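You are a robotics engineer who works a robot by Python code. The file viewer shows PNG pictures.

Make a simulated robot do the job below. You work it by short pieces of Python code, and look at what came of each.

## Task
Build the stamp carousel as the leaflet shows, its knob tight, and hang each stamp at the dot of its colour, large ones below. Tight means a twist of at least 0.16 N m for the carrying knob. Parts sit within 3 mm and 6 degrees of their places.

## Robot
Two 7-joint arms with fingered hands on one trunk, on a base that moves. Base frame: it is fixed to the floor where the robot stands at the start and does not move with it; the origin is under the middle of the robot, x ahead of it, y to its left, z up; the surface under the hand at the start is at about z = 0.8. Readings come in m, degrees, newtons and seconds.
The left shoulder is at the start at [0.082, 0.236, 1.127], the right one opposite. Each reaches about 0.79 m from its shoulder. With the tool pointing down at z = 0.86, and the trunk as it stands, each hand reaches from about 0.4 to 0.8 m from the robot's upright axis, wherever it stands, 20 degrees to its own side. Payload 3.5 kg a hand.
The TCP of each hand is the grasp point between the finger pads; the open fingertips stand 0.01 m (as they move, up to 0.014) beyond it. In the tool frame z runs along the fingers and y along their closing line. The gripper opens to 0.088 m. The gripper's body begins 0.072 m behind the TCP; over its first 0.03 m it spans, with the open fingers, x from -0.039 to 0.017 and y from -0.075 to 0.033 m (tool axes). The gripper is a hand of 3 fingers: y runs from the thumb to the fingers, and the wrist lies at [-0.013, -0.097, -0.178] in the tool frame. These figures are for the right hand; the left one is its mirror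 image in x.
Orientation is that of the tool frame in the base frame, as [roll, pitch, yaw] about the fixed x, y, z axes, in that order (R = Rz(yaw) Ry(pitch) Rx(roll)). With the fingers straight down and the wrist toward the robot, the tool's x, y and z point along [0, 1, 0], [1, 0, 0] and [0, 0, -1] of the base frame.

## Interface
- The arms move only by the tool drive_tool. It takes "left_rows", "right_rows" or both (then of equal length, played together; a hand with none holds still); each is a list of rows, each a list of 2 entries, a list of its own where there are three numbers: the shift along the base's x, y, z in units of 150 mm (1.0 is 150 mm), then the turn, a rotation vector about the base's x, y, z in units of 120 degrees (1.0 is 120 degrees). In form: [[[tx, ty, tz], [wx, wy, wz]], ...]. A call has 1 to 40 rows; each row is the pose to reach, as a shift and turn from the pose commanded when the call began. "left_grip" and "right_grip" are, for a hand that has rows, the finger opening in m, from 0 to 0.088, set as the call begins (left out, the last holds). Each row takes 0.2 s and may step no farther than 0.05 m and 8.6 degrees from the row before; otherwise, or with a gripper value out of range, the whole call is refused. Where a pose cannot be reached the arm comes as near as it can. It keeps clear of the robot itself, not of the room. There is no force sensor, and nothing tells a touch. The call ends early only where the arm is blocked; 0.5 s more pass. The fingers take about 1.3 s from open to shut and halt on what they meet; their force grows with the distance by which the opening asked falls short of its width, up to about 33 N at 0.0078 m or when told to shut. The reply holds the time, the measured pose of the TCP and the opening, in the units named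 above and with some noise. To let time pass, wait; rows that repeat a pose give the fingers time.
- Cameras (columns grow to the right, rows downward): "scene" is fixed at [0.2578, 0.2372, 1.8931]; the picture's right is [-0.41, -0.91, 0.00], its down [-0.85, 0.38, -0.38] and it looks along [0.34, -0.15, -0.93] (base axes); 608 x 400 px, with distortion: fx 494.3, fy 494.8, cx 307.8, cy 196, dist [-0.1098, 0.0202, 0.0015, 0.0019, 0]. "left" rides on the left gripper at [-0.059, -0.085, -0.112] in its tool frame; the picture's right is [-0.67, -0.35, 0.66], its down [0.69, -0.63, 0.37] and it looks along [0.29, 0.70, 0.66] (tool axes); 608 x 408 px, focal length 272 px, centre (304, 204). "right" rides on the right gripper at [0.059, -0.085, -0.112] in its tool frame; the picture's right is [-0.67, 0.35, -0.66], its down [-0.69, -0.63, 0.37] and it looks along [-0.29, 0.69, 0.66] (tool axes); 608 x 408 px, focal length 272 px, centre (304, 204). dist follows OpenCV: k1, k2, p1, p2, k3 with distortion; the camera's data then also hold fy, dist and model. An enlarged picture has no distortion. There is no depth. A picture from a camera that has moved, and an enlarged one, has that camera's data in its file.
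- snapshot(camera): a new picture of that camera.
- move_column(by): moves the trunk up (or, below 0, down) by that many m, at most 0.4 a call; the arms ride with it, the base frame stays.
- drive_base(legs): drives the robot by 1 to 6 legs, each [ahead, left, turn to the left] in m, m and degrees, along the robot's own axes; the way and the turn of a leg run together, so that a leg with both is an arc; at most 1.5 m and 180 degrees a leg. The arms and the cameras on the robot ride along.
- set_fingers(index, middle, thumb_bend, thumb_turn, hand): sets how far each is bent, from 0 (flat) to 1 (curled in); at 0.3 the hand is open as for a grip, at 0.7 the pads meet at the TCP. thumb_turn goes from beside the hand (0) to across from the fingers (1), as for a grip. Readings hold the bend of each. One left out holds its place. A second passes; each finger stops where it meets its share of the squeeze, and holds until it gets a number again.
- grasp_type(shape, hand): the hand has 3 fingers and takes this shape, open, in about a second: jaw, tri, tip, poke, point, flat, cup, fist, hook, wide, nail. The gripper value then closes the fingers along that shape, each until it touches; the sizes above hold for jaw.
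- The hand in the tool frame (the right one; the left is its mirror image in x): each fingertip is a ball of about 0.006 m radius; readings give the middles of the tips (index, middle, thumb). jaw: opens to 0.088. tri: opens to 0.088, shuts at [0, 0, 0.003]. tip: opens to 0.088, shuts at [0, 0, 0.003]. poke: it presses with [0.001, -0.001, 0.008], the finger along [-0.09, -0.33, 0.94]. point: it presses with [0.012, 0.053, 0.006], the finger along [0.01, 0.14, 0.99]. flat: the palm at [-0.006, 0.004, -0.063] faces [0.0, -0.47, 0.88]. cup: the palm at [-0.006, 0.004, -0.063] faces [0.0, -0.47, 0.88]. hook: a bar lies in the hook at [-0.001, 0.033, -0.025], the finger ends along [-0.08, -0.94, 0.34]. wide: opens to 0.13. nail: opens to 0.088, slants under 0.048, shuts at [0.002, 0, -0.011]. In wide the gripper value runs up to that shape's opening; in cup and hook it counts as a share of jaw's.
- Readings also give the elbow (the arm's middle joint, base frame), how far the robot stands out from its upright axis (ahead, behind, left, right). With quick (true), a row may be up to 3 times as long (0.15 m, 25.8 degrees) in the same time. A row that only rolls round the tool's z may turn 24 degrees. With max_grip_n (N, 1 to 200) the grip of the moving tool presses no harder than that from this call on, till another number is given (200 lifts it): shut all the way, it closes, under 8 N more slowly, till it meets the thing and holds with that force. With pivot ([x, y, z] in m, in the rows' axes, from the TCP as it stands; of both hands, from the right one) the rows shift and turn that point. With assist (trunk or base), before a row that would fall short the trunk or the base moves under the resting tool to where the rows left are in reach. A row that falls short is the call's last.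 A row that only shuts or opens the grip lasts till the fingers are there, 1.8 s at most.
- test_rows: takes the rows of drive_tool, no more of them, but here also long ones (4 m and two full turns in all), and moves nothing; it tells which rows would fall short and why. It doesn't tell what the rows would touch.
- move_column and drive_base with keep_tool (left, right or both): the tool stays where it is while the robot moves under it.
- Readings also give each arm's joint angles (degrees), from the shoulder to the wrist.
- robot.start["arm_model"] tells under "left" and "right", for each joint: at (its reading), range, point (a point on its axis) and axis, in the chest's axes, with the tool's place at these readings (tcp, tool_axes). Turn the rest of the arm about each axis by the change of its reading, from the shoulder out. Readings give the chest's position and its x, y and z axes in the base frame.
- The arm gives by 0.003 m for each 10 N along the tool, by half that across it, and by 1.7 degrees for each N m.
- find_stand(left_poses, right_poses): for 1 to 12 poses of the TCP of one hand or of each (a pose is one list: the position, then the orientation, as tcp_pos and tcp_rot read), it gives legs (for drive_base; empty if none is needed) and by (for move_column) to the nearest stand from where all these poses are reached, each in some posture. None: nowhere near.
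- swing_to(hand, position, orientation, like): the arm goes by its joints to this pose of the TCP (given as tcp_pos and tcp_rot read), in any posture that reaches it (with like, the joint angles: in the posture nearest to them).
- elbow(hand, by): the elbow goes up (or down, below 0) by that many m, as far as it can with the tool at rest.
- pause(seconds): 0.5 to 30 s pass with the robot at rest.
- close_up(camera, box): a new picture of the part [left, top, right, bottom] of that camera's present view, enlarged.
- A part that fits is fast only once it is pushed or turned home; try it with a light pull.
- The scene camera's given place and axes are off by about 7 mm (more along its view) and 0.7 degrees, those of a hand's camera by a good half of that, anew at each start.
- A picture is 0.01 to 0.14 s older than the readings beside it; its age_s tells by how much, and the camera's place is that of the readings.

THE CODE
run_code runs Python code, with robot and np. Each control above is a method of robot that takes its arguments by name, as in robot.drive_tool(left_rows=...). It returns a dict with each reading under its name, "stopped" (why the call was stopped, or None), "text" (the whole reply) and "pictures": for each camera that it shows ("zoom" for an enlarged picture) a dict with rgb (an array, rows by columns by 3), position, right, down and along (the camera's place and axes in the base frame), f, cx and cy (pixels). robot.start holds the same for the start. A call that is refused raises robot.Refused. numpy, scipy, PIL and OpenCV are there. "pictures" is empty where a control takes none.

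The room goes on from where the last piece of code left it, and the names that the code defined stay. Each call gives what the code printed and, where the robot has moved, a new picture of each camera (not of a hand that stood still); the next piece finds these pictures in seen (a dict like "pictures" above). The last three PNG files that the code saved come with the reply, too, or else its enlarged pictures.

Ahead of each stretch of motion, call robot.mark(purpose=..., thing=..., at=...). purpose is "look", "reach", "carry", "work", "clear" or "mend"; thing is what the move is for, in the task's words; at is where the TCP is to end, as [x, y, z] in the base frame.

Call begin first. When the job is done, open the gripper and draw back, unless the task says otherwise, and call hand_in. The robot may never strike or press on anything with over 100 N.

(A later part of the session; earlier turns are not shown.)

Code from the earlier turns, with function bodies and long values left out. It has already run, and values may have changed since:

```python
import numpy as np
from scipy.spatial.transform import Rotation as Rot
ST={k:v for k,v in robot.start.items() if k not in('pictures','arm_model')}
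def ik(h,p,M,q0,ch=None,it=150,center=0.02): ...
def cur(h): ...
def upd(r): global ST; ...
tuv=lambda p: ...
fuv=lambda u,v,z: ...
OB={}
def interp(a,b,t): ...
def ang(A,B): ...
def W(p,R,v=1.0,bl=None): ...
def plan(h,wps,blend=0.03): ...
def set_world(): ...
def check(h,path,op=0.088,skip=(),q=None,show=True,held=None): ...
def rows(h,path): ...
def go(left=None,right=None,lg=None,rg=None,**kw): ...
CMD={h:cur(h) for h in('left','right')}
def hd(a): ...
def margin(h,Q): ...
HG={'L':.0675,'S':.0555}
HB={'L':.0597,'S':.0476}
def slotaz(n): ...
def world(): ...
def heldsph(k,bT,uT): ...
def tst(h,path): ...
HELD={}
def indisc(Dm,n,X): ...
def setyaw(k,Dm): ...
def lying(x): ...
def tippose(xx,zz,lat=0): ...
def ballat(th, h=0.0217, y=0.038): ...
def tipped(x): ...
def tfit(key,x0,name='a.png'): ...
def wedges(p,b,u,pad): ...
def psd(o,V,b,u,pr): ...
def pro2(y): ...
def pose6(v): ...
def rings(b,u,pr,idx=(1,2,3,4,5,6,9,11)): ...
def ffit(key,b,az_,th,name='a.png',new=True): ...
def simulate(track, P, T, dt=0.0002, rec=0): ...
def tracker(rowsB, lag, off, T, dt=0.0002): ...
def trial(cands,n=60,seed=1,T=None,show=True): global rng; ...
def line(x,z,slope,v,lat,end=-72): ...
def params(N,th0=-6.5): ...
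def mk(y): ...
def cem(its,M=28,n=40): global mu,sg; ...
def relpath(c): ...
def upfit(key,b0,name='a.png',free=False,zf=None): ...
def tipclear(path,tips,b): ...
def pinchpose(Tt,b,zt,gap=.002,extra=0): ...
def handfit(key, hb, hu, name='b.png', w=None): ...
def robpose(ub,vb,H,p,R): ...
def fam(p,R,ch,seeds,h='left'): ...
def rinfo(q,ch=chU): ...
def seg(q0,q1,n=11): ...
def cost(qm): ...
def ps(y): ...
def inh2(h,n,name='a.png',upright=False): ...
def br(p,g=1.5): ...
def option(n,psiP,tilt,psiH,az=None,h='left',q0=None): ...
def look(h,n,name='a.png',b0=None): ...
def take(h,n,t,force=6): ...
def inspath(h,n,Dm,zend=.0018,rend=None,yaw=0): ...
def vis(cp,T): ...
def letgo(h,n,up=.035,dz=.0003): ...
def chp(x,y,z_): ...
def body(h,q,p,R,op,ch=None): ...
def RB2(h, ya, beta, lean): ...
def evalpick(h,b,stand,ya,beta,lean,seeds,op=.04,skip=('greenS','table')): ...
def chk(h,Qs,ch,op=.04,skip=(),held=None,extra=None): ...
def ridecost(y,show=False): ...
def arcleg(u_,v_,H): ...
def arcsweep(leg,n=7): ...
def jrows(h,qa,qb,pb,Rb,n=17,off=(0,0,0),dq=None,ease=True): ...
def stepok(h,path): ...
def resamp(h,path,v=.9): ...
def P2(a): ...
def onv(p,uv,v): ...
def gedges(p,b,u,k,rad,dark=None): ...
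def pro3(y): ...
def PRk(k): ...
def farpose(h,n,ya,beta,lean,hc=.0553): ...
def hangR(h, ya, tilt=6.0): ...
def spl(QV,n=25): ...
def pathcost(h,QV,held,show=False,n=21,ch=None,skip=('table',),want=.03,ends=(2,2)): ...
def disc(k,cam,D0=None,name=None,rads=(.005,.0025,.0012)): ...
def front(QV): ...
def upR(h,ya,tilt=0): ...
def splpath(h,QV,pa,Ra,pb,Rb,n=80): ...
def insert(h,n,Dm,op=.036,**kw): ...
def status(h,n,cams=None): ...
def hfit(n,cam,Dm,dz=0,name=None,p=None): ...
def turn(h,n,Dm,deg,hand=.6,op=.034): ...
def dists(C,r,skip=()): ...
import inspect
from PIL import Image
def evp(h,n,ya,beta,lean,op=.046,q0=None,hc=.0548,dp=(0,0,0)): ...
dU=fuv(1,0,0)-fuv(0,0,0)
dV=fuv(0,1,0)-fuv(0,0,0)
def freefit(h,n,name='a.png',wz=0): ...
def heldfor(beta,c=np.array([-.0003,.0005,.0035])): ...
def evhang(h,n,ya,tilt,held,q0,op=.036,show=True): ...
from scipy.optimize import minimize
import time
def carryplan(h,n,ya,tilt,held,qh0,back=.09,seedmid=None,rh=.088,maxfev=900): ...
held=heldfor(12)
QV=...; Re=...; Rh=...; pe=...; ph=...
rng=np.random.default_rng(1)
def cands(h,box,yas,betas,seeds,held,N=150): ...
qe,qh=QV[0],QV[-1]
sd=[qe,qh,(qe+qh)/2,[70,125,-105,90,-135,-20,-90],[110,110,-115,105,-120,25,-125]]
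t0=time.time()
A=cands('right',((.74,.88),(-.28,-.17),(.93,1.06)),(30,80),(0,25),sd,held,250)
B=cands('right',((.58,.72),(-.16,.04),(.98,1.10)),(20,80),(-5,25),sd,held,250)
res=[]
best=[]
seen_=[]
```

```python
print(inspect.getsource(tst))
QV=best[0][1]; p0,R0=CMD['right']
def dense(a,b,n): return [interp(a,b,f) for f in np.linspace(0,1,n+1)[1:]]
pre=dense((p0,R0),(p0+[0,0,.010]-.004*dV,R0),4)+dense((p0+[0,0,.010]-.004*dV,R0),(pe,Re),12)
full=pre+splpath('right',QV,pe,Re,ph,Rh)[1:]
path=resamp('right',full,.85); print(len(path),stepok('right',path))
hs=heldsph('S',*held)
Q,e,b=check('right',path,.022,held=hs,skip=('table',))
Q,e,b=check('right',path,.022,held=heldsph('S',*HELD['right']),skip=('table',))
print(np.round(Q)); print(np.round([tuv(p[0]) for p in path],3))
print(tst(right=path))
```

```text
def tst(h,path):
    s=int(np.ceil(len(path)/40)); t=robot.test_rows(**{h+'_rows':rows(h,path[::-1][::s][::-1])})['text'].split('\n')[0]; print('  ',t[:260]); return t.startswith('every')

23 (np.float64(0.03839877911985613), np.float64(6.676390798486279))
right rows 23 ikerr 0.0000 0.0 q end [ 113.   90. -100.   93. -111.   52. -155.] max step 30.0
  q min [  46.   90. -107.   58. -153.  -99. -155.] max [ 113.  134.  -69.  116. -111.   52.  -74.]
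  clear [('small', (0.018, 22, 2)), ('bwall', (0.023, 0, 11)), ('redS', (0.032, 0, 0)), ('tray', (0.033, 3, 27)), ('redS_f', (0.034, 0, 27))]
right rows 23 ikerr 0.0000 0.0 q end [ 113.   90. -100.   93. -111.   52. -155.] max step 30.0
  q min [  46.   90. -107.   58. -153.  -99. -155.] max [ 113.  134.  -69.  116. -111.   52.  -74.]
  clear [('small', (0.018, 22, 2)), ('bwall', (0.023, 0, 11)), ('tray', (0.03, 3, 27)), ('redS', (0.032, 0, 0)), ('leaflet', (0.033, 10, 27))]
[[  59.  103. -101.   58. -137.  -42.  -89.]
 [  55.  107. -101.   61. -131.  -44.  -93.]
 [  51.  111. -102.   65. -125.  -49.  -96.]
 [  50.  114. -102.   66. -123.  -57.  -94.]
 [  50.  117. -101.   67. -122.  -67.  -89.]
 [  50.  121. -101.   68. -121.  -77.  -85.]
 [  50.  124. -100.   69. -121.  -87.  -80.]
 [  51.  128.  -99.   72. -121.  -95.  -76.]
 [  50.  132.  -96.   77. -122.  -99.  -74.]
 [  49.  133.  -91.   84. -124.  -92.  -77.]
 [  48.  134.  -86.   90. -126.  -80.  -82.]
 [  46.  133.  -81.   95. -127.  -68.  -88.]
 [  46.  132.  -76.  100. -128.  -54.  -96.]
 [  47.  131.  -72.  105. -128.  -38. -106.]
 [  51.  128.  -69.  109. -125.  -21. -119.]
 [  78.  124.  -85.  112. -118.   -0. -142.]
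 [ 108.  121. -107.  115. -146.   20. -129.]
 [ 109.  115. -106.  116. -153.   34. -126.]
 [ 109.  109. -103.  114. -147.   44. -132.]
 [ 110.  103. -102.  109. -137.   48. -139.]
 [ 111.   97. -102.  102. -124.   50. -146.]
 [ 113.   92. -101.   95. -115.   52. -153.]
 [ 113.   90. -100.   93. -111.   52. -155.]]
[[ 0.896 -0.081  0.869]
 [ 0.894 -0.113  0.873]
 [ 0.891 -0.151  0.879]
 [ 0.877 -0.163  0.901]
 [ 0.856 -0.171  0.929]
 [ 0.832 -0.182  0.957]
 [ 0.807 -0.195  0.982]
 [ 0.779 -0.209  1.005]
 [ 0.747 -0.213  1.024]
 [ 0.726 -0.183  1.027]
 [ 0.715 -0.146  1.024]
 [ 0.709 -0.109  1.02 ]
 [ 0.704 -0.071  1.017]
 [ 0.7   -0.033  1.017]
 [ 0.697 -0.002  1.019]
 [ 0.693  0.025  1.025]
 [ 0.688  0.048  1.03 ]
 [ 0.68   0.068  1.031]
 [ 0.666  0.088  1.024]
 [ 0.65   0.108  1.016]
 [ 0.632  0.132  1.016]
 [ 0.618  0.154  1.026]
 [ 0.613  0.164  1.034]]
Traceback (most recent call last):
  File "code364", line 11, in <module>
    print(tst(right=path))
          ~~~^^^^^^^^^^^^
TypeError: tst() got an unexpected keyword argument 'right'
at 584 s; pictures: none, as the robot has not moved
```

```python
print(robot.test_rows(right_rows=rows('right',path))['text'][:900])
```

```text
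every row is in reach
right fingertips at the last pose, as now bent (base frame): [[0.638, -0.04, 1.033], [0.649, -0.048, 1.033], [0.622, -0.069, 1.029]]
at 584 s; pictures: scene
```

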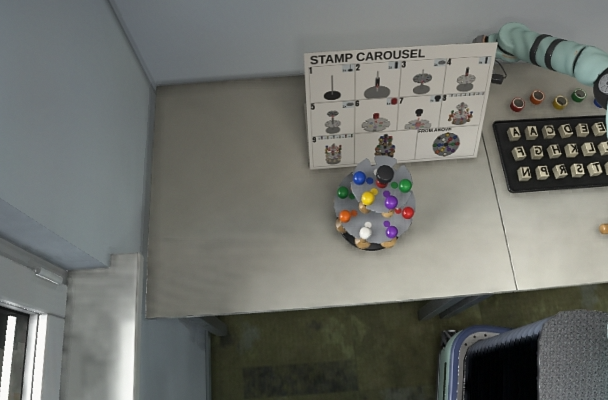

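```python
robot.mark(purpose='carry',thing='small white stamp',at=list(map(float,ph-hd(slotaz('whiteS'))*.042)))
r=go(right=path)
print(ST['right_fingertips'])
HELD['right']=heldfor(13)
inh2('right','whiteS','b.png'); inh2('right','whiteS','b.png'); print(HELD['right'])
Dm,t=status('right','whiteS')
```

```text
Traceback (most recent call last):
  File "code366", line 2, in <module>
    r=go(right=path)
  File "code31", line 108, in go
    CMD[h]=p[a:a+40][-1]; x,R=cur(h)
                              ~~~^^^
  File "code16", line 48, in cur
    def cur(h): return np.array(ST[h+'_tcp_pos']),Rm(ST[h+'_tcp_rot'])
                                                  ~~^^^^^^^^^^^^^^^^^^
TypeError: 'numpy.ndarray' object is not callable
at 589 s; pictures: scene, right
```

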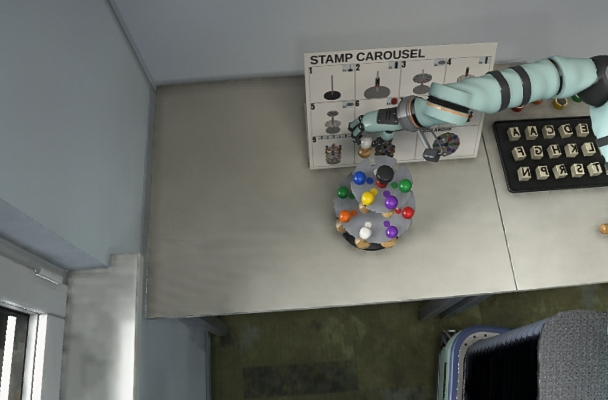

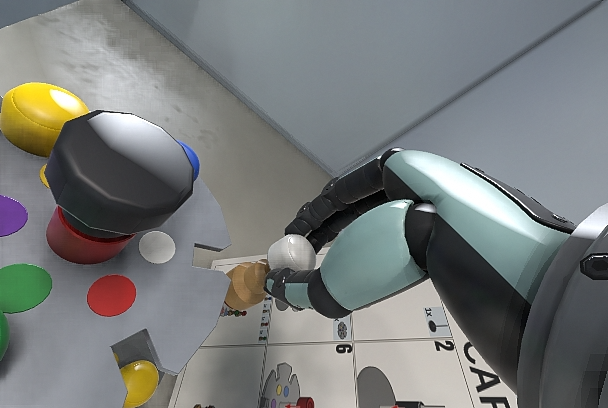

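```python
def Rm(rpy): return Rot.from_euler('xyz',rpy,degrees=True).as_matrix()
import types,dis
mine={'A','B','res','best','f','sd','e','b','t','Q','P','held','pre','full','dense','hs','seen_','rng','d','c','n','h','x','R','w','leg','dU','dV','s','key','a','pm','Rm','QV','pe','Re','ph','Rh','qe','qh','qn','pg','Rg','t0','b_','t_','t2','Q2','e2','b2','path','p','r','m','q','ea','s_','i','ya','beta','lean','tilt','OBW','uT','Dm','DmS','p0','R0','cands','evp','evhang','heldfor','carryplan','freefit','Image','time','minimize','QV_'}
def gl(co):
    s={i.argval for i in dis.get_instructions(co) if i.opname=='LOAD_GLOBAL'}
    for k in co.co_consts:
        if isinstance(k,types.CodeType): s|=gl(k)
    return s
for k,v in list(globals().items()):
    if isinstance(v,types.FunctionType) and v.__code__.co_filename.startswith('code'):
        u_=gl(v.__code__)&mine
        if u_: print(k,u_)
x,R=cur('right'); print(x,CMD['right'][0],ang(R,CMD['right'][1]),ST['right_joint angles'],ST['right_opening'],ST['right_fingertips'])
```

```text
save {'Image'}
draw {'Image'}
cur {'Rm'}
timed {'dense'}
bright {'Image'}
sols {'rng'}
f {'qe', 'held', 'qh'}
ps {'x', 'R'}
cands {'rng'}
_rd0 {'cands'}
findyaw {'cands'}
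meet {'P', 'A'}
lowest {'minimize'}
bf {'B'}
reachable {'R0'}
tiptest {'qn'}
params {'rng'}
trial {'rng'}
option {'qn'}
chp {'c'}
ridecost {'R0', 'qn', 'p0'}
evp {'qn'}
carryplan {'minimize', 'dV', 'dU', 'time'}
[ 0.6315 -0.0539  1.0331] [ 0.632  -0.0557  1.0338] 0.24487766449525566 [105.2, 90.9, -90.1, 93.6, -114.4, 55.6, -156.8] 0.0198 [[0.0054, 0.0148, 0.0028], [-0.0094, 0.0145, 0.0027], [-0.0004, -0.0167, 0.0022]]
at 589 s; pictures: none, as the robot has not moved
```

```python
import linecache,re,ast
dense2=dense; cands2=cands
found={}
for fn in sorted([k for k in linecache.cache if str(k).startswith('code')],key=lambda s:int(re.sub(r'\D','',s) or 0)):
    src=''.join(linecache.getlines(fn))
    try: tr=ast.parse(src)
    except Exception: continue
    for nd in tr.body:
        if isinstance(nd,ast.FunctionDef) and nd.name in('dense','cands','Rm'): found.setdefault(nd.name,[]).append((fn,ast.get_source_segment(src,nd)))
        if isinstance(nd,ast.Assign) and any(isinstance(t_,ast.Name) and t_.id in('dense','cands','Rm') for t_ in nd.targets): found.setdefault(nd.targets[0].id,[]).append((fn,ast.get_source_segment(src,nd)))
for k,v in found.items():
    for fn,s_ in v: print(k,fn,'\n',s_[:900],'\n')
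```

```text
Rm code15 
 def Rm(e): return Rot.from_euler('xyz',e,degrees=True).as_matrix() 

Rm code367 
 def Rm(rpy): return Rot.from_euler('xyz',rpy,degrees=True).as_matrix() 

dense code31 
 def dense(wps,blend=0.03):
    # wps: (p,R,speed of the leg that ends there[,blend])
    out=[(wps[0][0],wps[0][1],wps[1][2])]; prev=wps[0][:2]
    def line(a,b,v):
        n=max(2,int(max(np.linalg.norm(b[0]-a[0])/.002,ang(a[1],b[1])/.5)))
        return [interp(a,b,t)+(v,) for t in np.linspace(0,1,n+1)[1:]]
    for i in range(1,len(wps)):
        w=wps[i]
        if i==len(wps)-1: out+=line(prev,w,w[2]); break
        bl=w[3] if len(w)>3 else blend
        a,b=wps[i-1],wps[i+1]
        la=max(np.linalg.norm(w[0]-a[0]),ang(w[1],a[1])*.003,1e-6); lb=max(np.linalg.norm(w[0]-b[0]),ang(w[1],b[1])*.003,1e-6)
        A=interp(w,a,min(.5,bl/la)); B=interp(w,b,min(.5,bl/lb))
        out+=line(prev,A,w[2])
        for t in np.linspace(0,1,21)[1:]: out.append(interp(interp(A,w,t),interp(w,B,t),t)+(w[2]+(b[2]-w[2])*t,))
        prev=B
    return out 

dense code364 
 def dense(a,b,n): return [interp(a,b,f) for f in np.linspace(0,1,n+1)[1:]] 

cands code89 
 def cands(p,n):
    hsv=cv2.cvtColor(cv2.GaussianBlur(p['rgb'],(3,3),0),cv2.COLOR_RGB2HSV).astype(int)
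    h0,dh=(179,6) if n=='red' else HUE[n]
    m=(np.abs((hsv[...,0]-h0+90)%180-90)<=dh)&(hsv[...,1]>95)&(hsv[...,2]>22)
    lab,nl=ndi.label(m); out=[]
    for i,sl in enumerate(ndi.find_objects(lab)):
        yy,xx=np.nonzero(ndi.binary_fill_holes(lab[sl]==i+1))
        if len(xx)<25 or sl[0].start==0 or sl[1].start==0 or sl[0].stop==m.shape[0] or sl[1].stop==m.shape[1]: continue
        out.append((np.array([xx.mean()+sl[1].start,yy.mean()+sl[0].start])+.5,len(xx)))
    return out 

cands code362 
 def cands(h,box,yas,betas,seeds,held,N=150):
    out=[]
    for i in range(N):
        p=fuv(*[rng.uniform(*b) for b in box]); R=RB2(h,rng.uniform(*yas),rng.uniform(*betas),rng.uniform(-12,12))
        s_=np.array(seeds[rng.integers(len(seeds))],float)+rng.normal(0,12,7); q,e,ea,P=ik(h,p,R,s_,it=40,center=.002)
        if e>.003 or ea>2 or margin(h,q[None]).min()<6: continue
        C,r=body(h,q,p,R,.02); hs=heldsph('S',*held); C=np.r_[C,p+hs[0]@R.T]; r=np.r_[r,hs[1]]
        if min(d.min() for d in dists(C,r,()).values())>.03: out.append(q)
    return out
at 589 s; pictures: none, as the robot has not moved
```

```python
exec(found['dense'][0][1]); exec(found['cands'][0][1])
HELD['right']=heldfor(13)
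inh2('right','whiteS','b.png'); inh2('right','whiteS','b.png'); print(HELD['right'])
Dm,t=status('right','whiteS')
```

```text
head in tool mm [-1.1  1.3  3.2] lean 2.2 foot [ 0.6344 -0.0549  0.9747] inl 0.78 116
  head in tool mm [-1.3  1.7  3.6] lean 2.2 foot [ 0.6345 -0.0549  0.9743] inl 0.78 120
(array([-0.0028, -0.0082,  0.0582]), array([ 0.0268,  0.1782, -0.9836]))
{'green': 30, 'red': 43, 'white': 48, 'yellow': 8} inl 0.96 centre [ 0.5451 -0.0454  1.0136] yaw 174.6 normal [-0.0012 -0.0016  1.    ] tilt 0.11
  head underside in slot frame mm [89.3  0.7  8.2]
at 589 s; pictures: b.png, c.png, a.png
```

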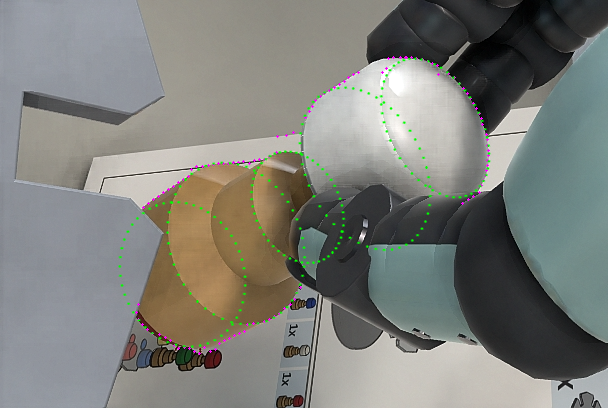

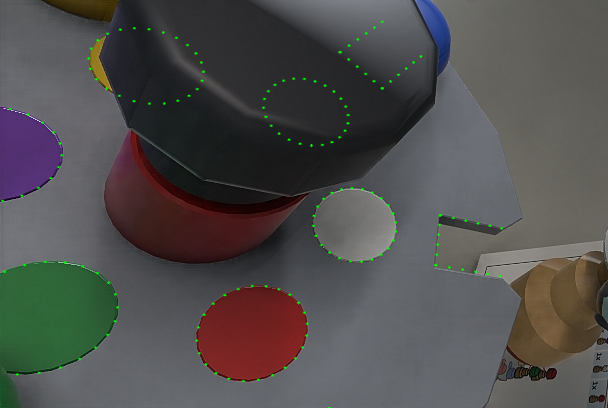

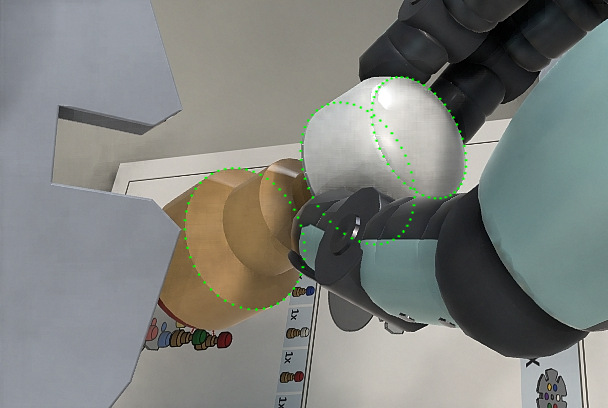

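```python
Dm2,t=insert('right','whiteS',Dm,op=.036,zend=.003,rend=.0453)
if t is not None:
    inh2('right','whiteS','b.png'); x,R=cur('right'); b,u=x+R@HELD['right'][0],R@HELD['right'][1]; print(np.round(indisc(Dm2,'whiteS',b+u*HB['S'])*1000,1))
```

```text
right rows 4 ikerr 0.0000 0.0 q end [ 105.   92.  -90.  103. -122.   56. -145.] max step 5.0
  q min [ 104.   91.  -90.   95. -122.   54. -154.] max [ 105.   92.  -90.  103. -115.   56. -145.]
  clear [('knob', (0.013, 3, 5)), ('blueS', (0.014, 3, 0)), ('collar', (0.019, 3, 2)), ('post', (0.025, 3, 5)), ('greenS', (0.03, 3, 5))]
right t 590.4 at [ 0.5882 -0.0531  1.0282] err mm [-0.  -0.4 -0.3] deg [-0.08  0.02 -0.22] open 0.0198 q [104.8, 93.2, -89.1, 104.2, -122.0, 56.5, -144.7]
{'purple': 43, 'green': 32, 'red': 38, 'white': 35, 'yellow': 42} inl 0.92 centre [ 0.5454 -0.0457  1.013 ] yaw 173.3 normal [-0.0045 -0.0024  1.    ] tilt 0.29
  head underside in slot frame mm [45.6 -0.9  3.8]
  head in tool mm [-1.4  1.6  3.1] lean 6.1 foot [ 0.5847 -0.0533  0.9702] inl 0.58 107
[44.7 -1.4  4.4]
at 590 s; pictures: scene, right, c.png, a.png, b.png
```

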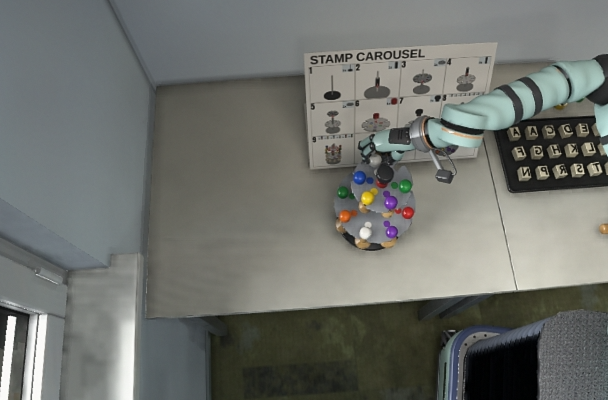

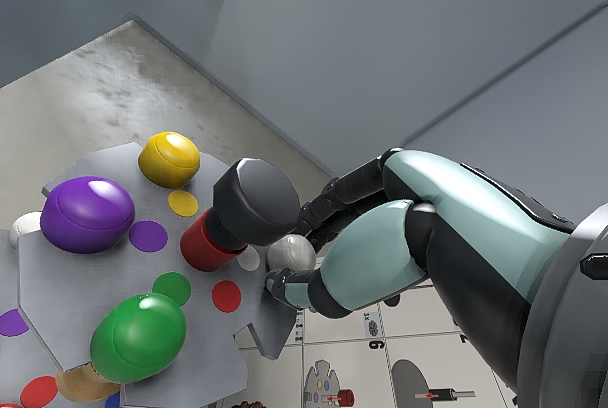

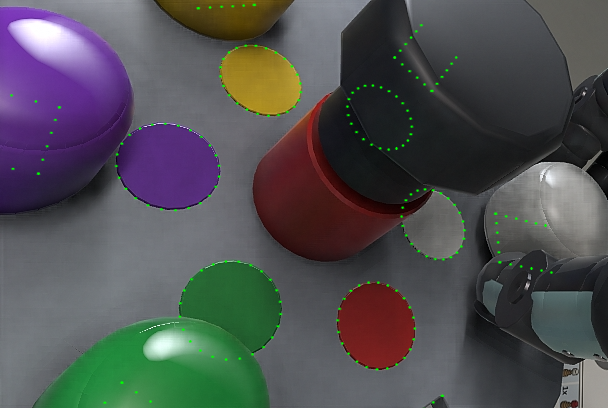

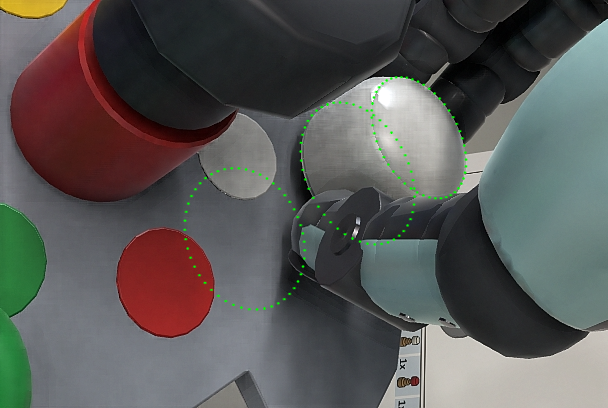

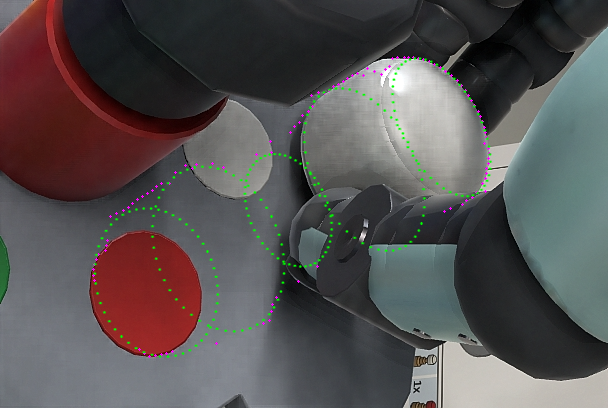

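```python
setyaw('S',Dm2)
w=letgo('right','whiteS')
Dm=disc('S','right',name='c.png'); setyaw('S',Dm); world()
print(hfit('whiteS','right',Dm,name='a.png'))
qn=np.array(ST['right_joint angles'])
for ya in (54,58,62):
    for beta in (16,20,24):
        e,q,m,b=evp('right','redS',ya,beta,0,q0=np.array([57.5,100.6,-100.3,55.6,-134.7,-42.4,-89.9]))
        print(ya,beta,'%.4f'%e,q,m,b)
```

```text
right t 592.1 at [ 0.5881 -0.0527  1.0287] err mm [-0.1 -0.  -0.1] deg [-0.08  0.02 -0.02] open 0.0365 q [104.9, 93.1, -89.1, 104.1, -121.8, 56.5, -144.9]
{'purple': 44, 'green': 33, 'red': 44, 'white': 33, 'yellow': 43} inl 0.95 centre [ 0.5452 -0.0457  1.0129] yaw 172.5 normal [-0.0039 -0.0023  1.    ] tilt 0.26
  whiteS right r 45.9 side -0.8 mm inl 45/49 of 66
(np.float64(0.04589560324204138), np.float64(-0.0007605779435481625))
54 16 0.0000 [  68.   91. -107.   44. -146.  -42.  -77.] 18 [(0.003, 'leaflet', 22), (0.02, 'bwall', 11), (0.029, 'strut', 16), (0.042, 'table', 2)]
54 20 0.0000 [  63.   92. -103.   46. -139.  -41.  -85.] 25 [(0.013, 'leaflet', 23), (0.022, 'bwall', 11), (0.035, 'strut', 16), (0.04, 'table', 2)]
54 24 0.0000 [  59.   92.  -98.   48. -130.  -41.  -93.] 34 [(0.021, 'leaflet', 23), (0.023, 'bwall', 11), (0.038, 'table', 2), (0.041, 'strut', 16)]
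58 16 0.0000 [  66.   88. -106.   37. -144.  -50.  -75.] 20 [(0.003, 'leaflet', 22), (0.018, 'bwall', 11), (0.036, 'strut', 16), (0.042, 'table', 2)]
58 20 0.0000 [  62.   89. -103.   39. -137.  -49.  -82.] 27 [(0.013, 'leaflet', 22), (0.019, 'bwall', 11), (0.04, 'table', 2), (0.042, 'strut', 16)]
58 24 0.0000 [  59.   89. -100.   41. -130.  -49.  -89.] 34 [(0.02, 'bwall', 11), (0.022, 'leaflet', 22), (0.038, 'table', 2), (0.046, 'strut', 5)]
62 16 0.0000 [  63.   83. -105.   27. -141.  -60.  -73.] 23 [(0.003, 'leaflet', 22), (0.013, 'bwall', 13), (0.042, 'table', 2), (0.043, 'strut', 16)]
62 20 0.0000 [  60.   85. -102.   30. -135.  -59.  -79.] 28 [(0.013, 'leaflet', 22), (0.014, 'bwall', 13), (0.04, 'table', 2), (0.048, 'strut', 2)]
62 24 0.0000 [  57.   85. -100.   32. -129.  -59.  -84.] 30 [(0.015, 'bwall', 13), (0.022, 'leaflet', 22), (0.038, 'table', 2), (0.048, 'strut', 2)]
at 592 s; pictures: scene, right, c.png, a.png
```

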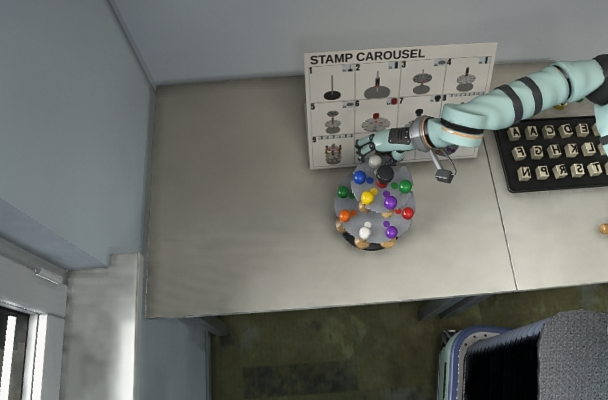

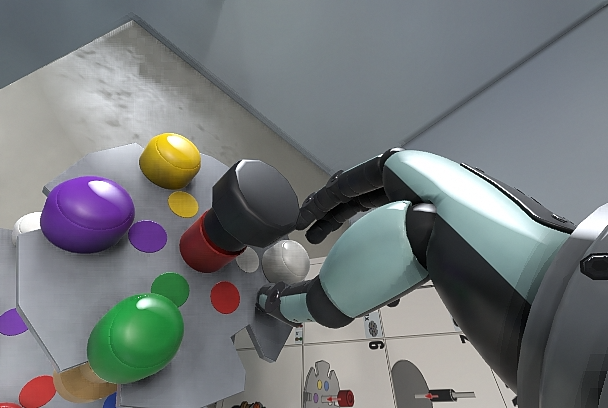

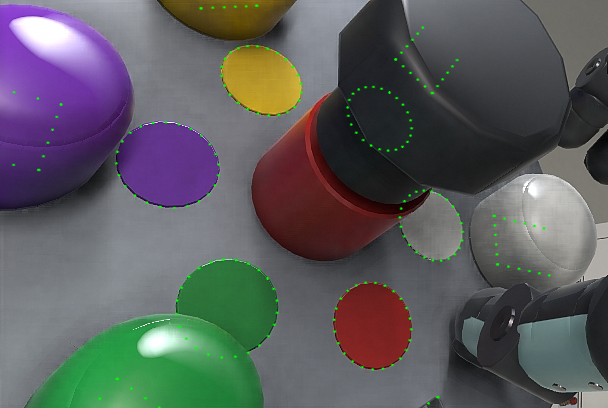

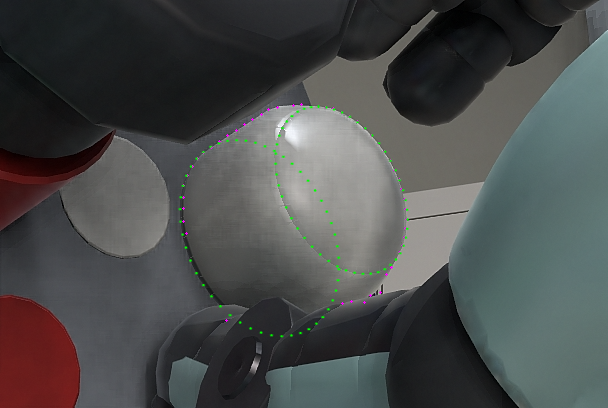

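```python
qA=np.array([57.5,100.6,-100.3,55.6,-134.7,-42.4,-89.9])
for ya in (52,56,60):
    for beta in (20,23,26):
        for lean in (-5,0):
            R_=RB2('right',ya,beta,lean); o=[]
            for dp in (np.zeros(3),-R_[:,2]*.022,-R_[:,2]*.03-.05*dV):
                e,q,m,b=evp('right','redS',ya,beta,lean,q0=qA,dp=dp); o.append(b[:2])
            print(ya,beta,lean,m,o)
```

```text
52 20 -5 27 [[(0.001, 'leaflet', 23), (0.03, 'bwall', 11)], [(0.001, 'leaflet', 23), (0.034, 'bwall', 11)], [(0.017, 'leaflet', 16), (0.036, 'bwall', 11)]]
52 20 0 27 [[(0.009, 'leaflet', 23), (0.023, 'bwall', 11)], [(0.008, 'leaflet', 23), (0.025, 'bwall', 11)], [(0.023, 'leaflet', 16), (0.026, 'bwall', 11)]]
52 23 -5 38 [[(0.008, 'leaflet', 23), (0.032, 'bwall', 4)], [(0.009, 'leaflet', 23), (0.036, 'bwall', 4)], [(0.023, 'leaflet', 16), (0.037, 'bwall', 4)]]
52 23 0 36 [[(0.015, 'leaflet', 23), (0.024, 'bwall', 11)], [(0.016, 'leaflet', 23), (0.027, 'bwall', 11)], [(0.028, 'bwall', 11), (0.028, 'leaflet', 16)]]
52 26 -5 40 [[(0.015, 'leaflet', 23), (0.032, 'bwall', 1)], [(0.015, 'leaflet', 16), (0.037, 'bwall', 1)], [(0.029, 'leaflet', 16), (0.038, 'bwall', 1)]]
52 26 0 42 [[(0.022, 'leaflet', 23), (0.026, 'bwall', 11)], [(0.018, 'leaflet', 16), (0.029, 'bwall', 11)], [(0.03, 'bwall', 11), (0.034, 'leaflet', 16)]]
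56 20 -5 27 [[(0.008, 'leaflet', 23), (0.028, 'bwall', 11)], [(0.006, 'leaflet', 23), (0.031, 'bwall', 11)], [(0.028, 'leaflet', 16), (0.033, 'bwall', 11)]]
56 20 0 28 [[(0.013, 'leaflet', 22), (0.02, 'bwall', 11)], [(0.014, 'leaflet', 23), (0.022, 'bwall', 11)], [(0.023, 'bwall', 11), (0.033, 'leaflet', 16)]]
56 23 -5 36 [[(0.015, 'leaflet', 23), (0.029, 'bwall', 11)], [(0.015, 'leaflet', 23), (0.033, 'bwall', 11)], [(0.034, 'bwall', 11), (0.034, 'leaflet', 16)]]
56 23 0 36 [[(0.02, 'leaflet', 22), (0.021, 'bwall', 11)], [(0.021, 'leaflet', 23), (0.024, 'bwall', 11)], [(0.024, 'bwall', 11), (0.038, 'leaflet', 16)]]
56 26 -5 42 [[(0.022, 'leaflet', 23), (0.03, 'bwall', 11)], [(0.022, 'leaflet', 16), (0.034, 'bwall', 11)], [(0.035, 'bwall', 11), (0.04, 'leaflet', 16)]]
56 26 0 43 [[(0.023, 'bwall', 11), (0.026, 'leaflet', 22)], [(0.025, 'bwall', 11), (0.026, 'leaflet', 16)], [(0.026, 'bwall', 11), (0.044, 'leaflet', 16)]]
60 20 -5 28 [[(0.013, 'leaflet', 22), (0.025, 'bwall', 13)], [(0.012, 'leaflet', 23), (0.028, 'bwall', 13)], [(0.029, 'bwall', 13), (0.038, 'leaflet', 16)]]
60 20 0 29 [[(0.013, 'leaflet', 22), (0.017, 'bwall', 13)], [(0.018, 'bwall', 13), (0.02, 'leaflet', 23)], [(0.019, 'bwall', 13), (0.043, 'leaflet', 16)]]
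60 23 -5 35 [[(0.02, 'leaflet', 22), (0.026, 'bwall', 13)], [(0.02, 'leaflet', 23), (0.029, 'bwall', 13)], [(0.03, 'bwall', 13), (0.044, 'leaflet', 16)]]
60 23 0 36 [[(0.018, 'bwall', 13), (0.02, 'leaflet', 22)], [(0.019, 'bwall', 13), (0.027, 'leaflet', 23)], [(0.02, 'bwall', 13), (0.049, 'leaflet', 16)]]
60 26 -5 43 [[(0.026, 'bwall', 13), (0.026, 'leaflet', 22)], [(0.028, 'leaflet', 23), (0.029, 'bwall', 13)], [(0.031, 'bwall', 13), (0.051, 'leaflet', 16)]]
60 26 0 42 [[(0.018, 'bwall', 13), (0.027, 'leaflet', 22)], [(0.02, 'bwall', 13), (0.034, 'leaflet', 16)], [(0.021, 'bwall', 13), (0.054, 'leaflet', 16)]]
at 592 s; pictures: none, as the robot has not moved
```

```python
pg,Rg=farpose('right','redS',56,22,0,.0548); pg=pg+np.array([.001,0,0])
p0,R0=CMD['right']; qn=np.array(ST['right_joint angles'])
pu=p0-R0[:,2]*.028+hd(slotaz('whiteS'))*.006; qu=ik('right',pu,R0,qn,it=60,center=.002)[0]
phv=pg-Rg[:,2]*.024; pv=pg-Rg[:,2]*.034-.10*dV-.008*dU; qv=ik('right',pv,Rg,qA,it=80,center=.002)[0]; print(np.round(qu),np.round(qv))
outs=[]
for m1,m2 in ((QV[2],QV[1]),([80,120,-75,112,-140,25,-125],[48,133,-90,85,-125,-70,-88])):
    fobj=lambda y:pathcost('right',[qu,y[:7],y[7:],qv],None,skip=(),want=.035,n=25)
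    s=minimize(fobj,np.r_[m1,m2].astype(float),method='L-BFGS-B',options=dict(maxfun=900,eps=.3))
    QVr=[qu,s.x[:7],s.x[7:],qv]; print(np.round(s.x)); pathcost('right',QVr,None,show=True,skip=(),want=.035,n=25); outs.append((s.fun,QVr))
outs.sort(key=lambda a:a[0]); QVr=outs[0][1]
full=dense2((p0,R0),(pu,R0),8)+splpath('right',QVr,pu,R0,pv,Rg)[1:]+dense2((pv,Rg),(phv,Rg),12)
path=resamp('right',full,.88); print(len(path),stepok('right',path))
Q,e,b=check('right',path,.044,skip=('table',)); print(np.round(Q)); print(np.round([tuv(p[0]) for p in path],3).tolist())
print(robot.test_rows(right_rows=rows('right',path))['text'][:500])
```

```text
[ 107.   93.  -88.  102. -118.   59. -150.] [  48.  109.  -97.   63. -122.  -51.  -99.]
[  92.  122.  -88.  117. -133.   23. -121.   50.  128. -101.   73. -118.  -99.  -79.]
cost 6.4 rows 14.0 tilt 0 (np.float64(0.023), 'whiteS', 1, 0) margin 14.0
[[0.58, 0.15, 1.06], [0.61, 0.12, 1.06], [0.64, 0.08, 1.06], [0.66, 0.05, 1.06], [0.68, 0.02, 1.05], [0.7, -0.02, 1.04], [0.72, -0.08, 1.04], [0.73, -0.14, 1.03], [0.75, -0.2, 1.02], [0.77, -0.22, 1.0], [0.8, -0.21, 0.97], [0.85, -0.17, 0.94], [0.89, -0.13, 0.89]]
[  80.  118.  -75.  114. -139.   24. -125.   45.  134.  -96.   89. -127.  -78.  -88.]
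cost 6.4 rows 14.1 tilt 0 (np.float64(0.024), 'whiteS', 1, 2) margin 10.0
[[0.58, 0.15, 1.06], [0.61, 0.13, 1.06], [0.64, 0.11, 1.07], [0.66, 0.09, 1.07], [0.68, 0.06, 1.06], [0.69, 0.01, 1.03], [0.7, -0.05, 1.01], [0.7, -0.12, 1.0], [0.71, -0.17, 0.99], [0.74, -0.21, 0.98], [0.78, -0.21, 0.96], [0.84, -0.17, 0.93], [0.89, -0.13, 0.89]]
21 (np.float64(0.040222924912508874), np.float64(6.9811524668065))
right rows 21 ikerr 0.0000 0.0 q end [  50.   95.  -80.   49. -150.  -42.  -81.] max step 38.0
  q min [  32.   93.  -92.   49. -150.  -81. -148.] max [ 106.  138.  -65.  114. -113.   58.  -81.]
  clear [('whiteS', (0.012, 0, 2)), ('redS', (0.015, 20, 1)), ('knob', (0.018, 0, 5)), ('small', (0.019, 0, 2)), ('leaflet', (0.02, 19, 16))]
[[ 106.   93.  -89.  102. -120.   58. -148.]
 [ 106.   97.  -88.  105. -122.   55. -146.]
 [ 103.  104.  -88.  109. -129.   48. -139.]
 [ 100.  111.  -89.  113. -136.   39. -133.]
 [  97.  119.  -92.  114. -137.   24. -130.]
 [  84.  124.  -87.  114. -115.    6. -144.]
 [  46.  131.  -65.  111. -113.  -20. -126.]
 [  40.  134.  -69.  109. -117.  -35. -115.]
 [  38.  136.  -74.  107. -119.  -48. -108.]
 [  36.  137.  -79.  103. -120.  -59. -101.]
 [  35.  138.  -84.   99. -120.  -70.  -96.]
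 [  34.  136.  -89.   94. -120.  -78.  -92.]
 [  34.  132.  -91.   86. -118.  -81.  -90.]
 [  33.  127.  -91.   80. -117.  -77.  -92.]
 [  32.  122.  -89.   75. -117.  -71.  -93.]
 [  32.  117.  -86.   70. -118.  -63.  -95.]
 [  33.  112.  -83.   66. -120.  -55.  -97.]
 [  35.  107.  -79.   61. -127.  -47.  -96.]
 [  41.  102.  -77.   56. -139.  -43.  -89.]
 [  46.   98.  -78.   51. -147.  -42.  -83.]
 [  50.   95.  -80.   49. -150.  -42.  -81.]]
[[0.574, 0.149, 1.046], [0.595, 0.139, 1.057], [0.624, 0.121, 1.062], [0.65, 0.097, 1.067], [0.672, 0.066, 1.061], [0.684, 0.031, 1.044], [0.69, -0.005, 1.027], [0.694, -0.042, 1.013], [0.698, -0.081, 1.003], [0.702, -0.12, 0.996], [0.71, -0.16, 0.991], [0.724, -0.196, 0.985], [0.756, -0.213, 0.971], [0.79, -0.203, 0.953], [0.821, -0.184, 0.935], [0.849, -0.162, 0.917], [0.876, -0.138, 0.899], [0.89, -0.105, 0.887], [0.893, -0.065, 0.884], [0.896, -0.035, 0.881], [0.897, -0.021, 0.88]]
every row is in reach
right fingertips at the last pose, as now bent (base frame): [[0.845, -0.304, 0.886], [0.857, -0.312, 0.886], [0.823, -0.346, 0.867]]
at 592 s; pictures: scene
```

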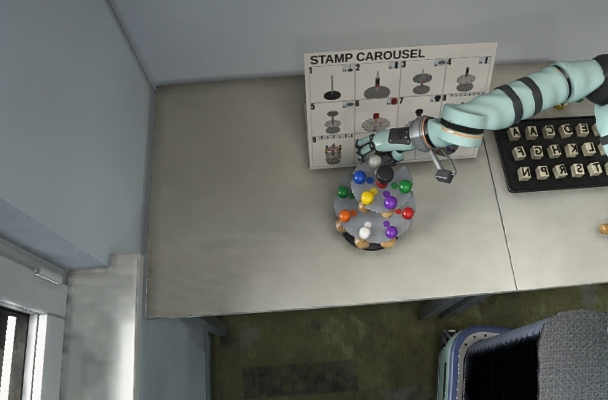

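```python
robot.mark(purpose='reach',thing='small red stamp',at=list(map(float,pg)))
r=go(right=path,rg=.044,max_grip_n=6)
t=look('right','redS','a.png'); b,t2=freefit('right','redS','b.png'); print(tuv(OB['redS']))
```

```text
right t 597.3 at [ 0.8339 -0.3278  0.8807] err mm [-1.7 -0.9  0.9] deg [-0.22  0.03 -0.4 ] open 0.043 q [59.4, 96.7, -94.8, 50.7, -141.4, -42.0, -85.4]
redS foot [ 0.8405 -0.3206  0.8   ] up [0. 0. 1.] n 234 inl 0.74
foot [ 0.8413 -0.3203  0.7993] inl 0.54 160 head in tool [-1.8  0.4 26.9]
free foot [ 0.8433 -0.3192  0.797 ] inl 0.66 156 head in tool [-2.9  1.5 29.9]
[ 0.9001 -0.0133  0.8   ]
at 597 s; pictures: scene, right, a.png, b.png
```

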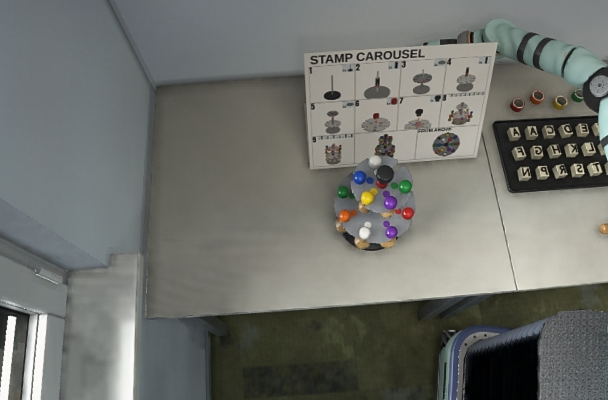

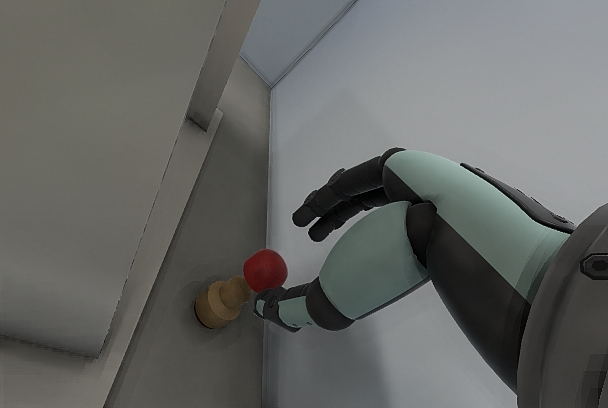

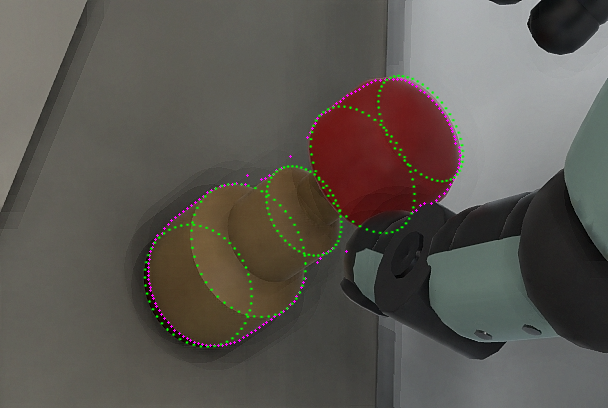

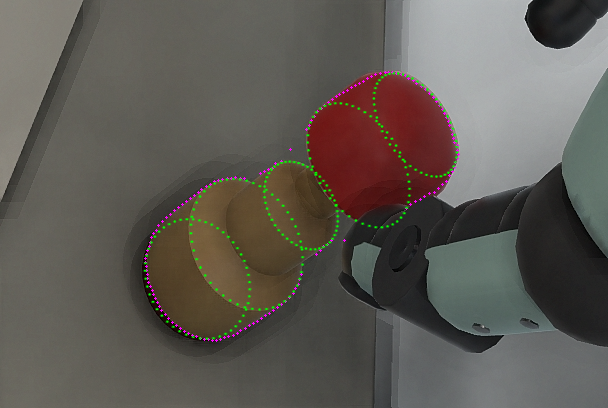

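```python
p0,R0=CMD['right']; x,R=cur('right'); d=np.array([-2.5,1.0,28.8])/1000-np.array([-.0009,.0005,.0035])
pg=.5*(x+p0)+R0@d; print((pg-p0)*1000)
path=plan('right',[W(pg,R0,.35)]); Q,e,b=check('right',path,.04,skip=('redS',))
r=go(right=path,rg=.038,max_grip_n=6)
t=look('right','redS','a.png'); b,t2=freefit('right','redS','b.png')
```

```text
[  6.0473   6.8972 -22.8374]
right rows 3 ikerr 0.0000 0.0 q end [  58.   91.  -96.   43. -138.  -44.  -86.] max step 3.0
  q min [  58.   91.  -96.   43. -140.  -44.  -86.] max [  59.   95.  -95.   48. -138.  -43.  -86.]
  clear [('bwall', (0.019, 2, 11)), ('leaflet', (0.019, 2, 22)), ('table', (0.039, 2, 2)), ('strut', (0.041, 2, 16)), ('tray', (0.103, 2, 16))]
right t 598.2 at [ 0.8414 -0.3207  0.8568] err mm [-0.2 -0.7 -0.2] deg [-0.08  0.06 -0.4 ] open 0.0383 q [56.8, 91.2, -94.0, 43.9, -138.8, -44.1, -85.8]
redS foot [ 0.8405 -0.3205  0.8   ] up [0. 0. 1.] n 241 inl 0.64
foot [ 0.8417 -0.3199  0.7987] inl 0.59 153 head in tool [0.2 0.2 1.8]
free foot [ 0.8436 -0.3187  0.7972] inl 0.71 154 head in tool [-0.7  1.5  3.9]
at 598 s; pictures: scene, right, a.png, b.png
```

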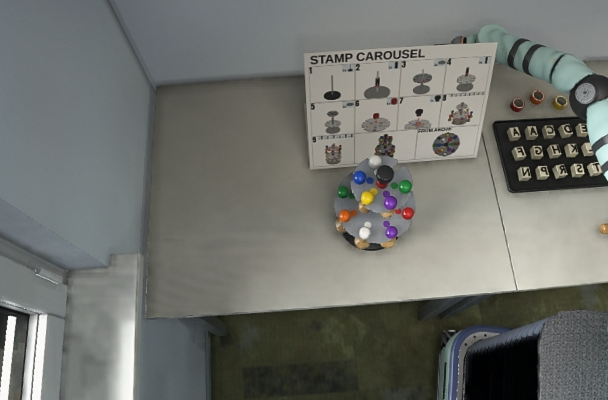

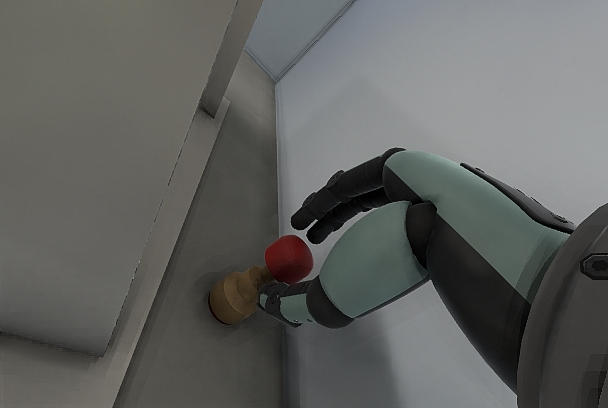

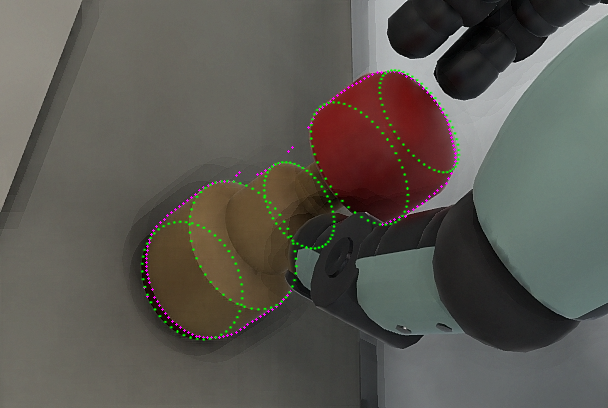

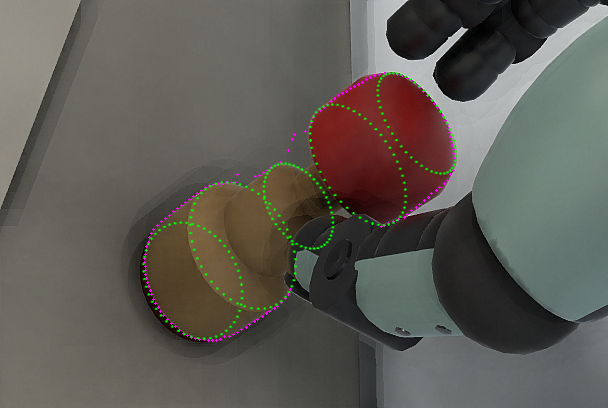

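```python
p0,R0=CMD['right']; ps_=p0+R0@np.array([.0004,0,0])
r=go(right=[(ps_,R0)]*4,rg=0.0,max_grip_n=6); print(ST['right_fingertips'])
n='redS'; OBR=OB.pop(n); set_world(); x,R=cur('right'); uT=R[2].copy(); c=np.array([-.0008,.0005,.0035])-uT*.001; HELD['right']=(c-uT*HG['S'],uT)
inh2('right',n,'b.png'); print(HELD['right'])
```

```text
right t 600.1 at [ 0.8405 -0.3209  0.8562] err mm [-0.8 -1.1 -0.8] deg [-0.14 -0.03 -0.4 ] open 0.0203 q [56.8, 91.5, -94.0, 44.5, -138.8, -43.6, -86.3]
[[0.0047, 0.0145, 0.0035], [-0.0085, 0.0118, 0.0025], [-0.0001, -0.0192, 0.0032]]
  head in tool mm [0.6 1.1 2.7] lean 4.6 foot [ 0.8453 -0.3172  0.7988] inl 0.79 158
(array([-0.0018, -0.0161,  0.0554]), array([ 0.0426,  0.3093, -0.95  ]))
at 600 s; pictures: scene, right, b.png
```

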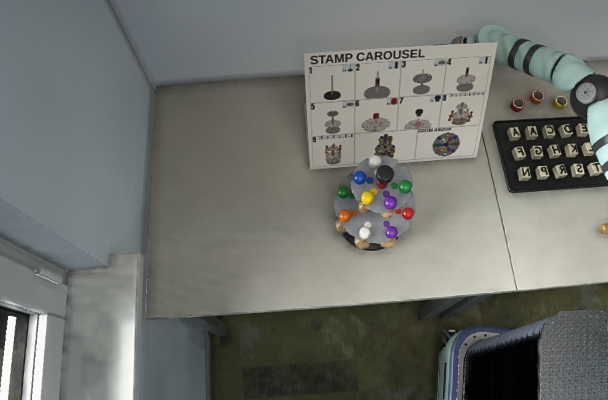

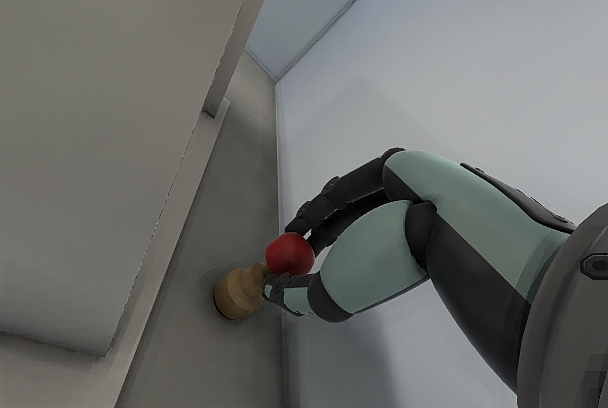

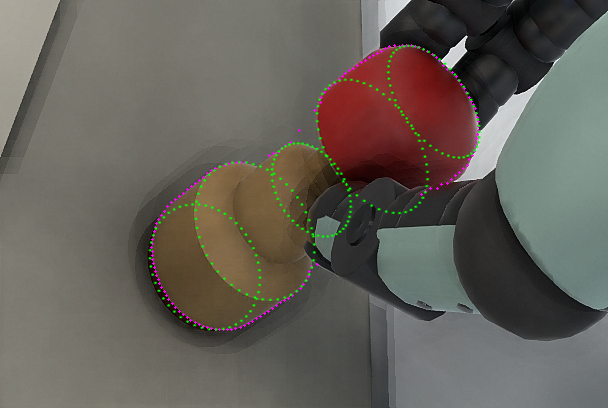

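```python
for i in range(4):
    r=robot.snapshot(camera='right'); print(r.get('t'),r.get('right_fingertips'),r.get('right_opening'),r.get('right_tcp_pos'))
for i in range(3): inh2('right','redS','b.png')
p=robot.close_up(camera='right',box=[200,185,380,335])['pictures']['zoom']; Image.fromarray(np.clip(p['rgb']*1.6,0,255).astype(np.uint8)).save('z1.png')
```

```text
None None None None
None None None None
None None None None
None None None None
  head in tool mm [0.6 1.2 2.7] lean 4.6 foot [ 0.8454 -0.3171  0.7988] inl 0.80 128
  head in tool mm [0.4 1.4 3. ] lean 4.4 foot [ 0.8455 -0.3171  0.7986] inl 0.81 130
  head in tool mm [0.4 1.4 3.1] lean 4.5 foot [ 0.8456 -0.317   0.7986] inl 0.82 129
at 600 s; pictures: b.png, z1.png
```

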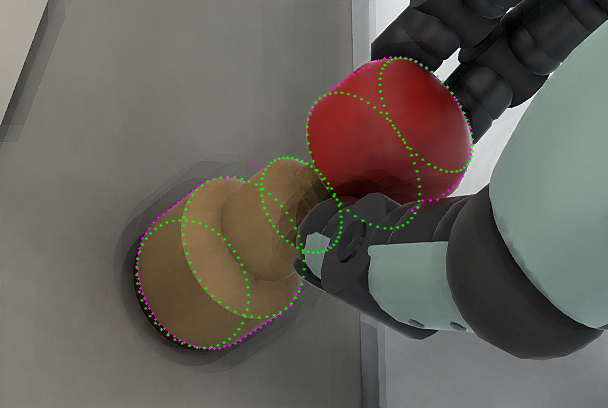

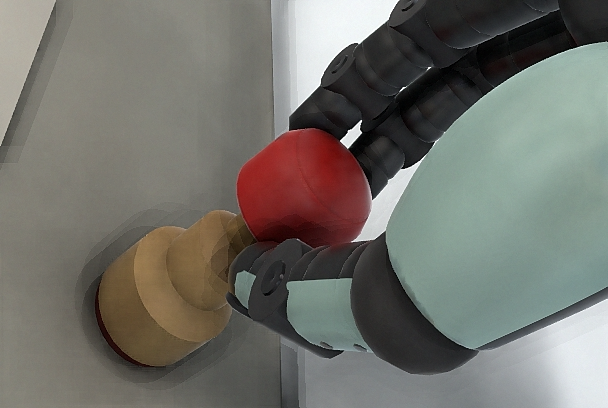

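```python
r=upd(robot.pause(seconds=.5)); print(ST['right_fingertips'],ST['right_opening'],ST['right_bend'])
inh2('right','redS','b.png')
for ya in (16,22,28,34,40):
    for tilt in (0,4):
        evhang('right','redS',ya,tilt,heldfor(11),[126,87,-111,114,-144,87,-113],op=.034)
```

```text
[[0.0047, 0.0145, 0.0035], [-0.0085, 0.0118, 0.0025], [0.0001, -0.0196, 0.0036]] 0.0188 [0.62, 0.64, 0.59, 1.0]
  head in tool mm [0.4 1.6 3.1] lean 5.1 foot [ 0.8461 -0.3164  0.7988] inl 0.79 131
16 0 0.0000 [ 126.   92. -111.  118. -148.   95. -113.] [ 125.   85. -110.  114. -147.   96. -110.] 16 [(0.038, 'greenS', 5), (0.042, 'whiteS', 0)] [(0.005, 'greenS', 5), (0.007, 'whiteS', 0)]
16 4 0.0000 [ 126.   92. -110.  115. -143.   93. -116.] [ 125.   85. -109.  111. -142.   94. -113.] 21 [(0.039, 'greenS', 5), (0.041, 'whiteS', 3)] [(0.006, 'greenS', 2), (0.006, 'whiteS', 0)]
22 0 0.0000 [ 125.   95. -109.  119. -147.   89. -116.] [ 123.   88. -108.  115. -146.   90. -113.] 17 [(0.04, 'greenS', 5), (0.04, 'whiteS', 0)] [(0.005, 'whiteS', 0), (0.006, 'greenS', 5)]
22 4 0.0000 [ 125.   94. -109.  116. -141.   88. -120.] [ 123.   87. -107.  112. -141.   89. -116.] 23 [(0.04, 'whiteS', 3), (0.041, 'greenS', 5)] [(0.005, 'whiteS', 0), (0.008, 'greenS', 2)]
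28 0 0.0000 [ 123.   98. -108.  119. -144.   83. -120.] [ 121.   90. -106.  116. -145.   85. -117.] 19 [(0.039, 'whiteS', 0), (0.043, 'greenS', 5)] [(0.004, 'whiteS', 0), (0.009, 'greenS', 5)]
28 4 0.0000 [ 124.   97. -107.  116. -138.   82. -124.] [ 122.   90. -105.  113. -139.   84. -120.] 25 [(0.039, 'whiteS', 3), (0.044, 'greenS', 5)] [(0.003, 'whiteS', 0), (0.01, 'greenS', 2)]
34 0 0.0000 [ 122.  100. -107.  119. -141.   76. -124.] [ 120.   93. -104.  117. -142.   78. -120.] 21 [(0.038, 'whiteS', 0), (0.046, 'greenS', 5)] [(0.004, 'whiteS', 0), (0.011, 'greenS', 5)]
34 4 0.0000 [ 123.   99. -106.  116. -135.   77. -128.] [ 120.   92. -104.  114. -136.   78. -125.] 27 [(0.038, 'whiteS', 0), (0.047, 'greenS', 5)] [(0.003, 'whiteS', 0), (0.012, 'greenS', 2)]
40 0 0.0000 [ 121.  102. -106.  119. -137.   70. -129.] [ 119.   95. -103.  117. -139.   72. -125.] 25 [(0.037, 'whiteS', 0), (0.045, 'knob', 3)] [(0.003, 'whiteS', 0), (0.009, 'knob', 3)]
40 4 0.0000 [ 122.  101. -106.  116. -131.   71. -134.] [ 120.   94. -103.  114. -133.   73. -129.] 28 [(0.037, 'whiteS', 0), (0.045, 'knob', 3)] [(0.002, 'whiteS', 0), (0.01, 'knob', 3)]
at 601 s; pictures: scene, b.png
```

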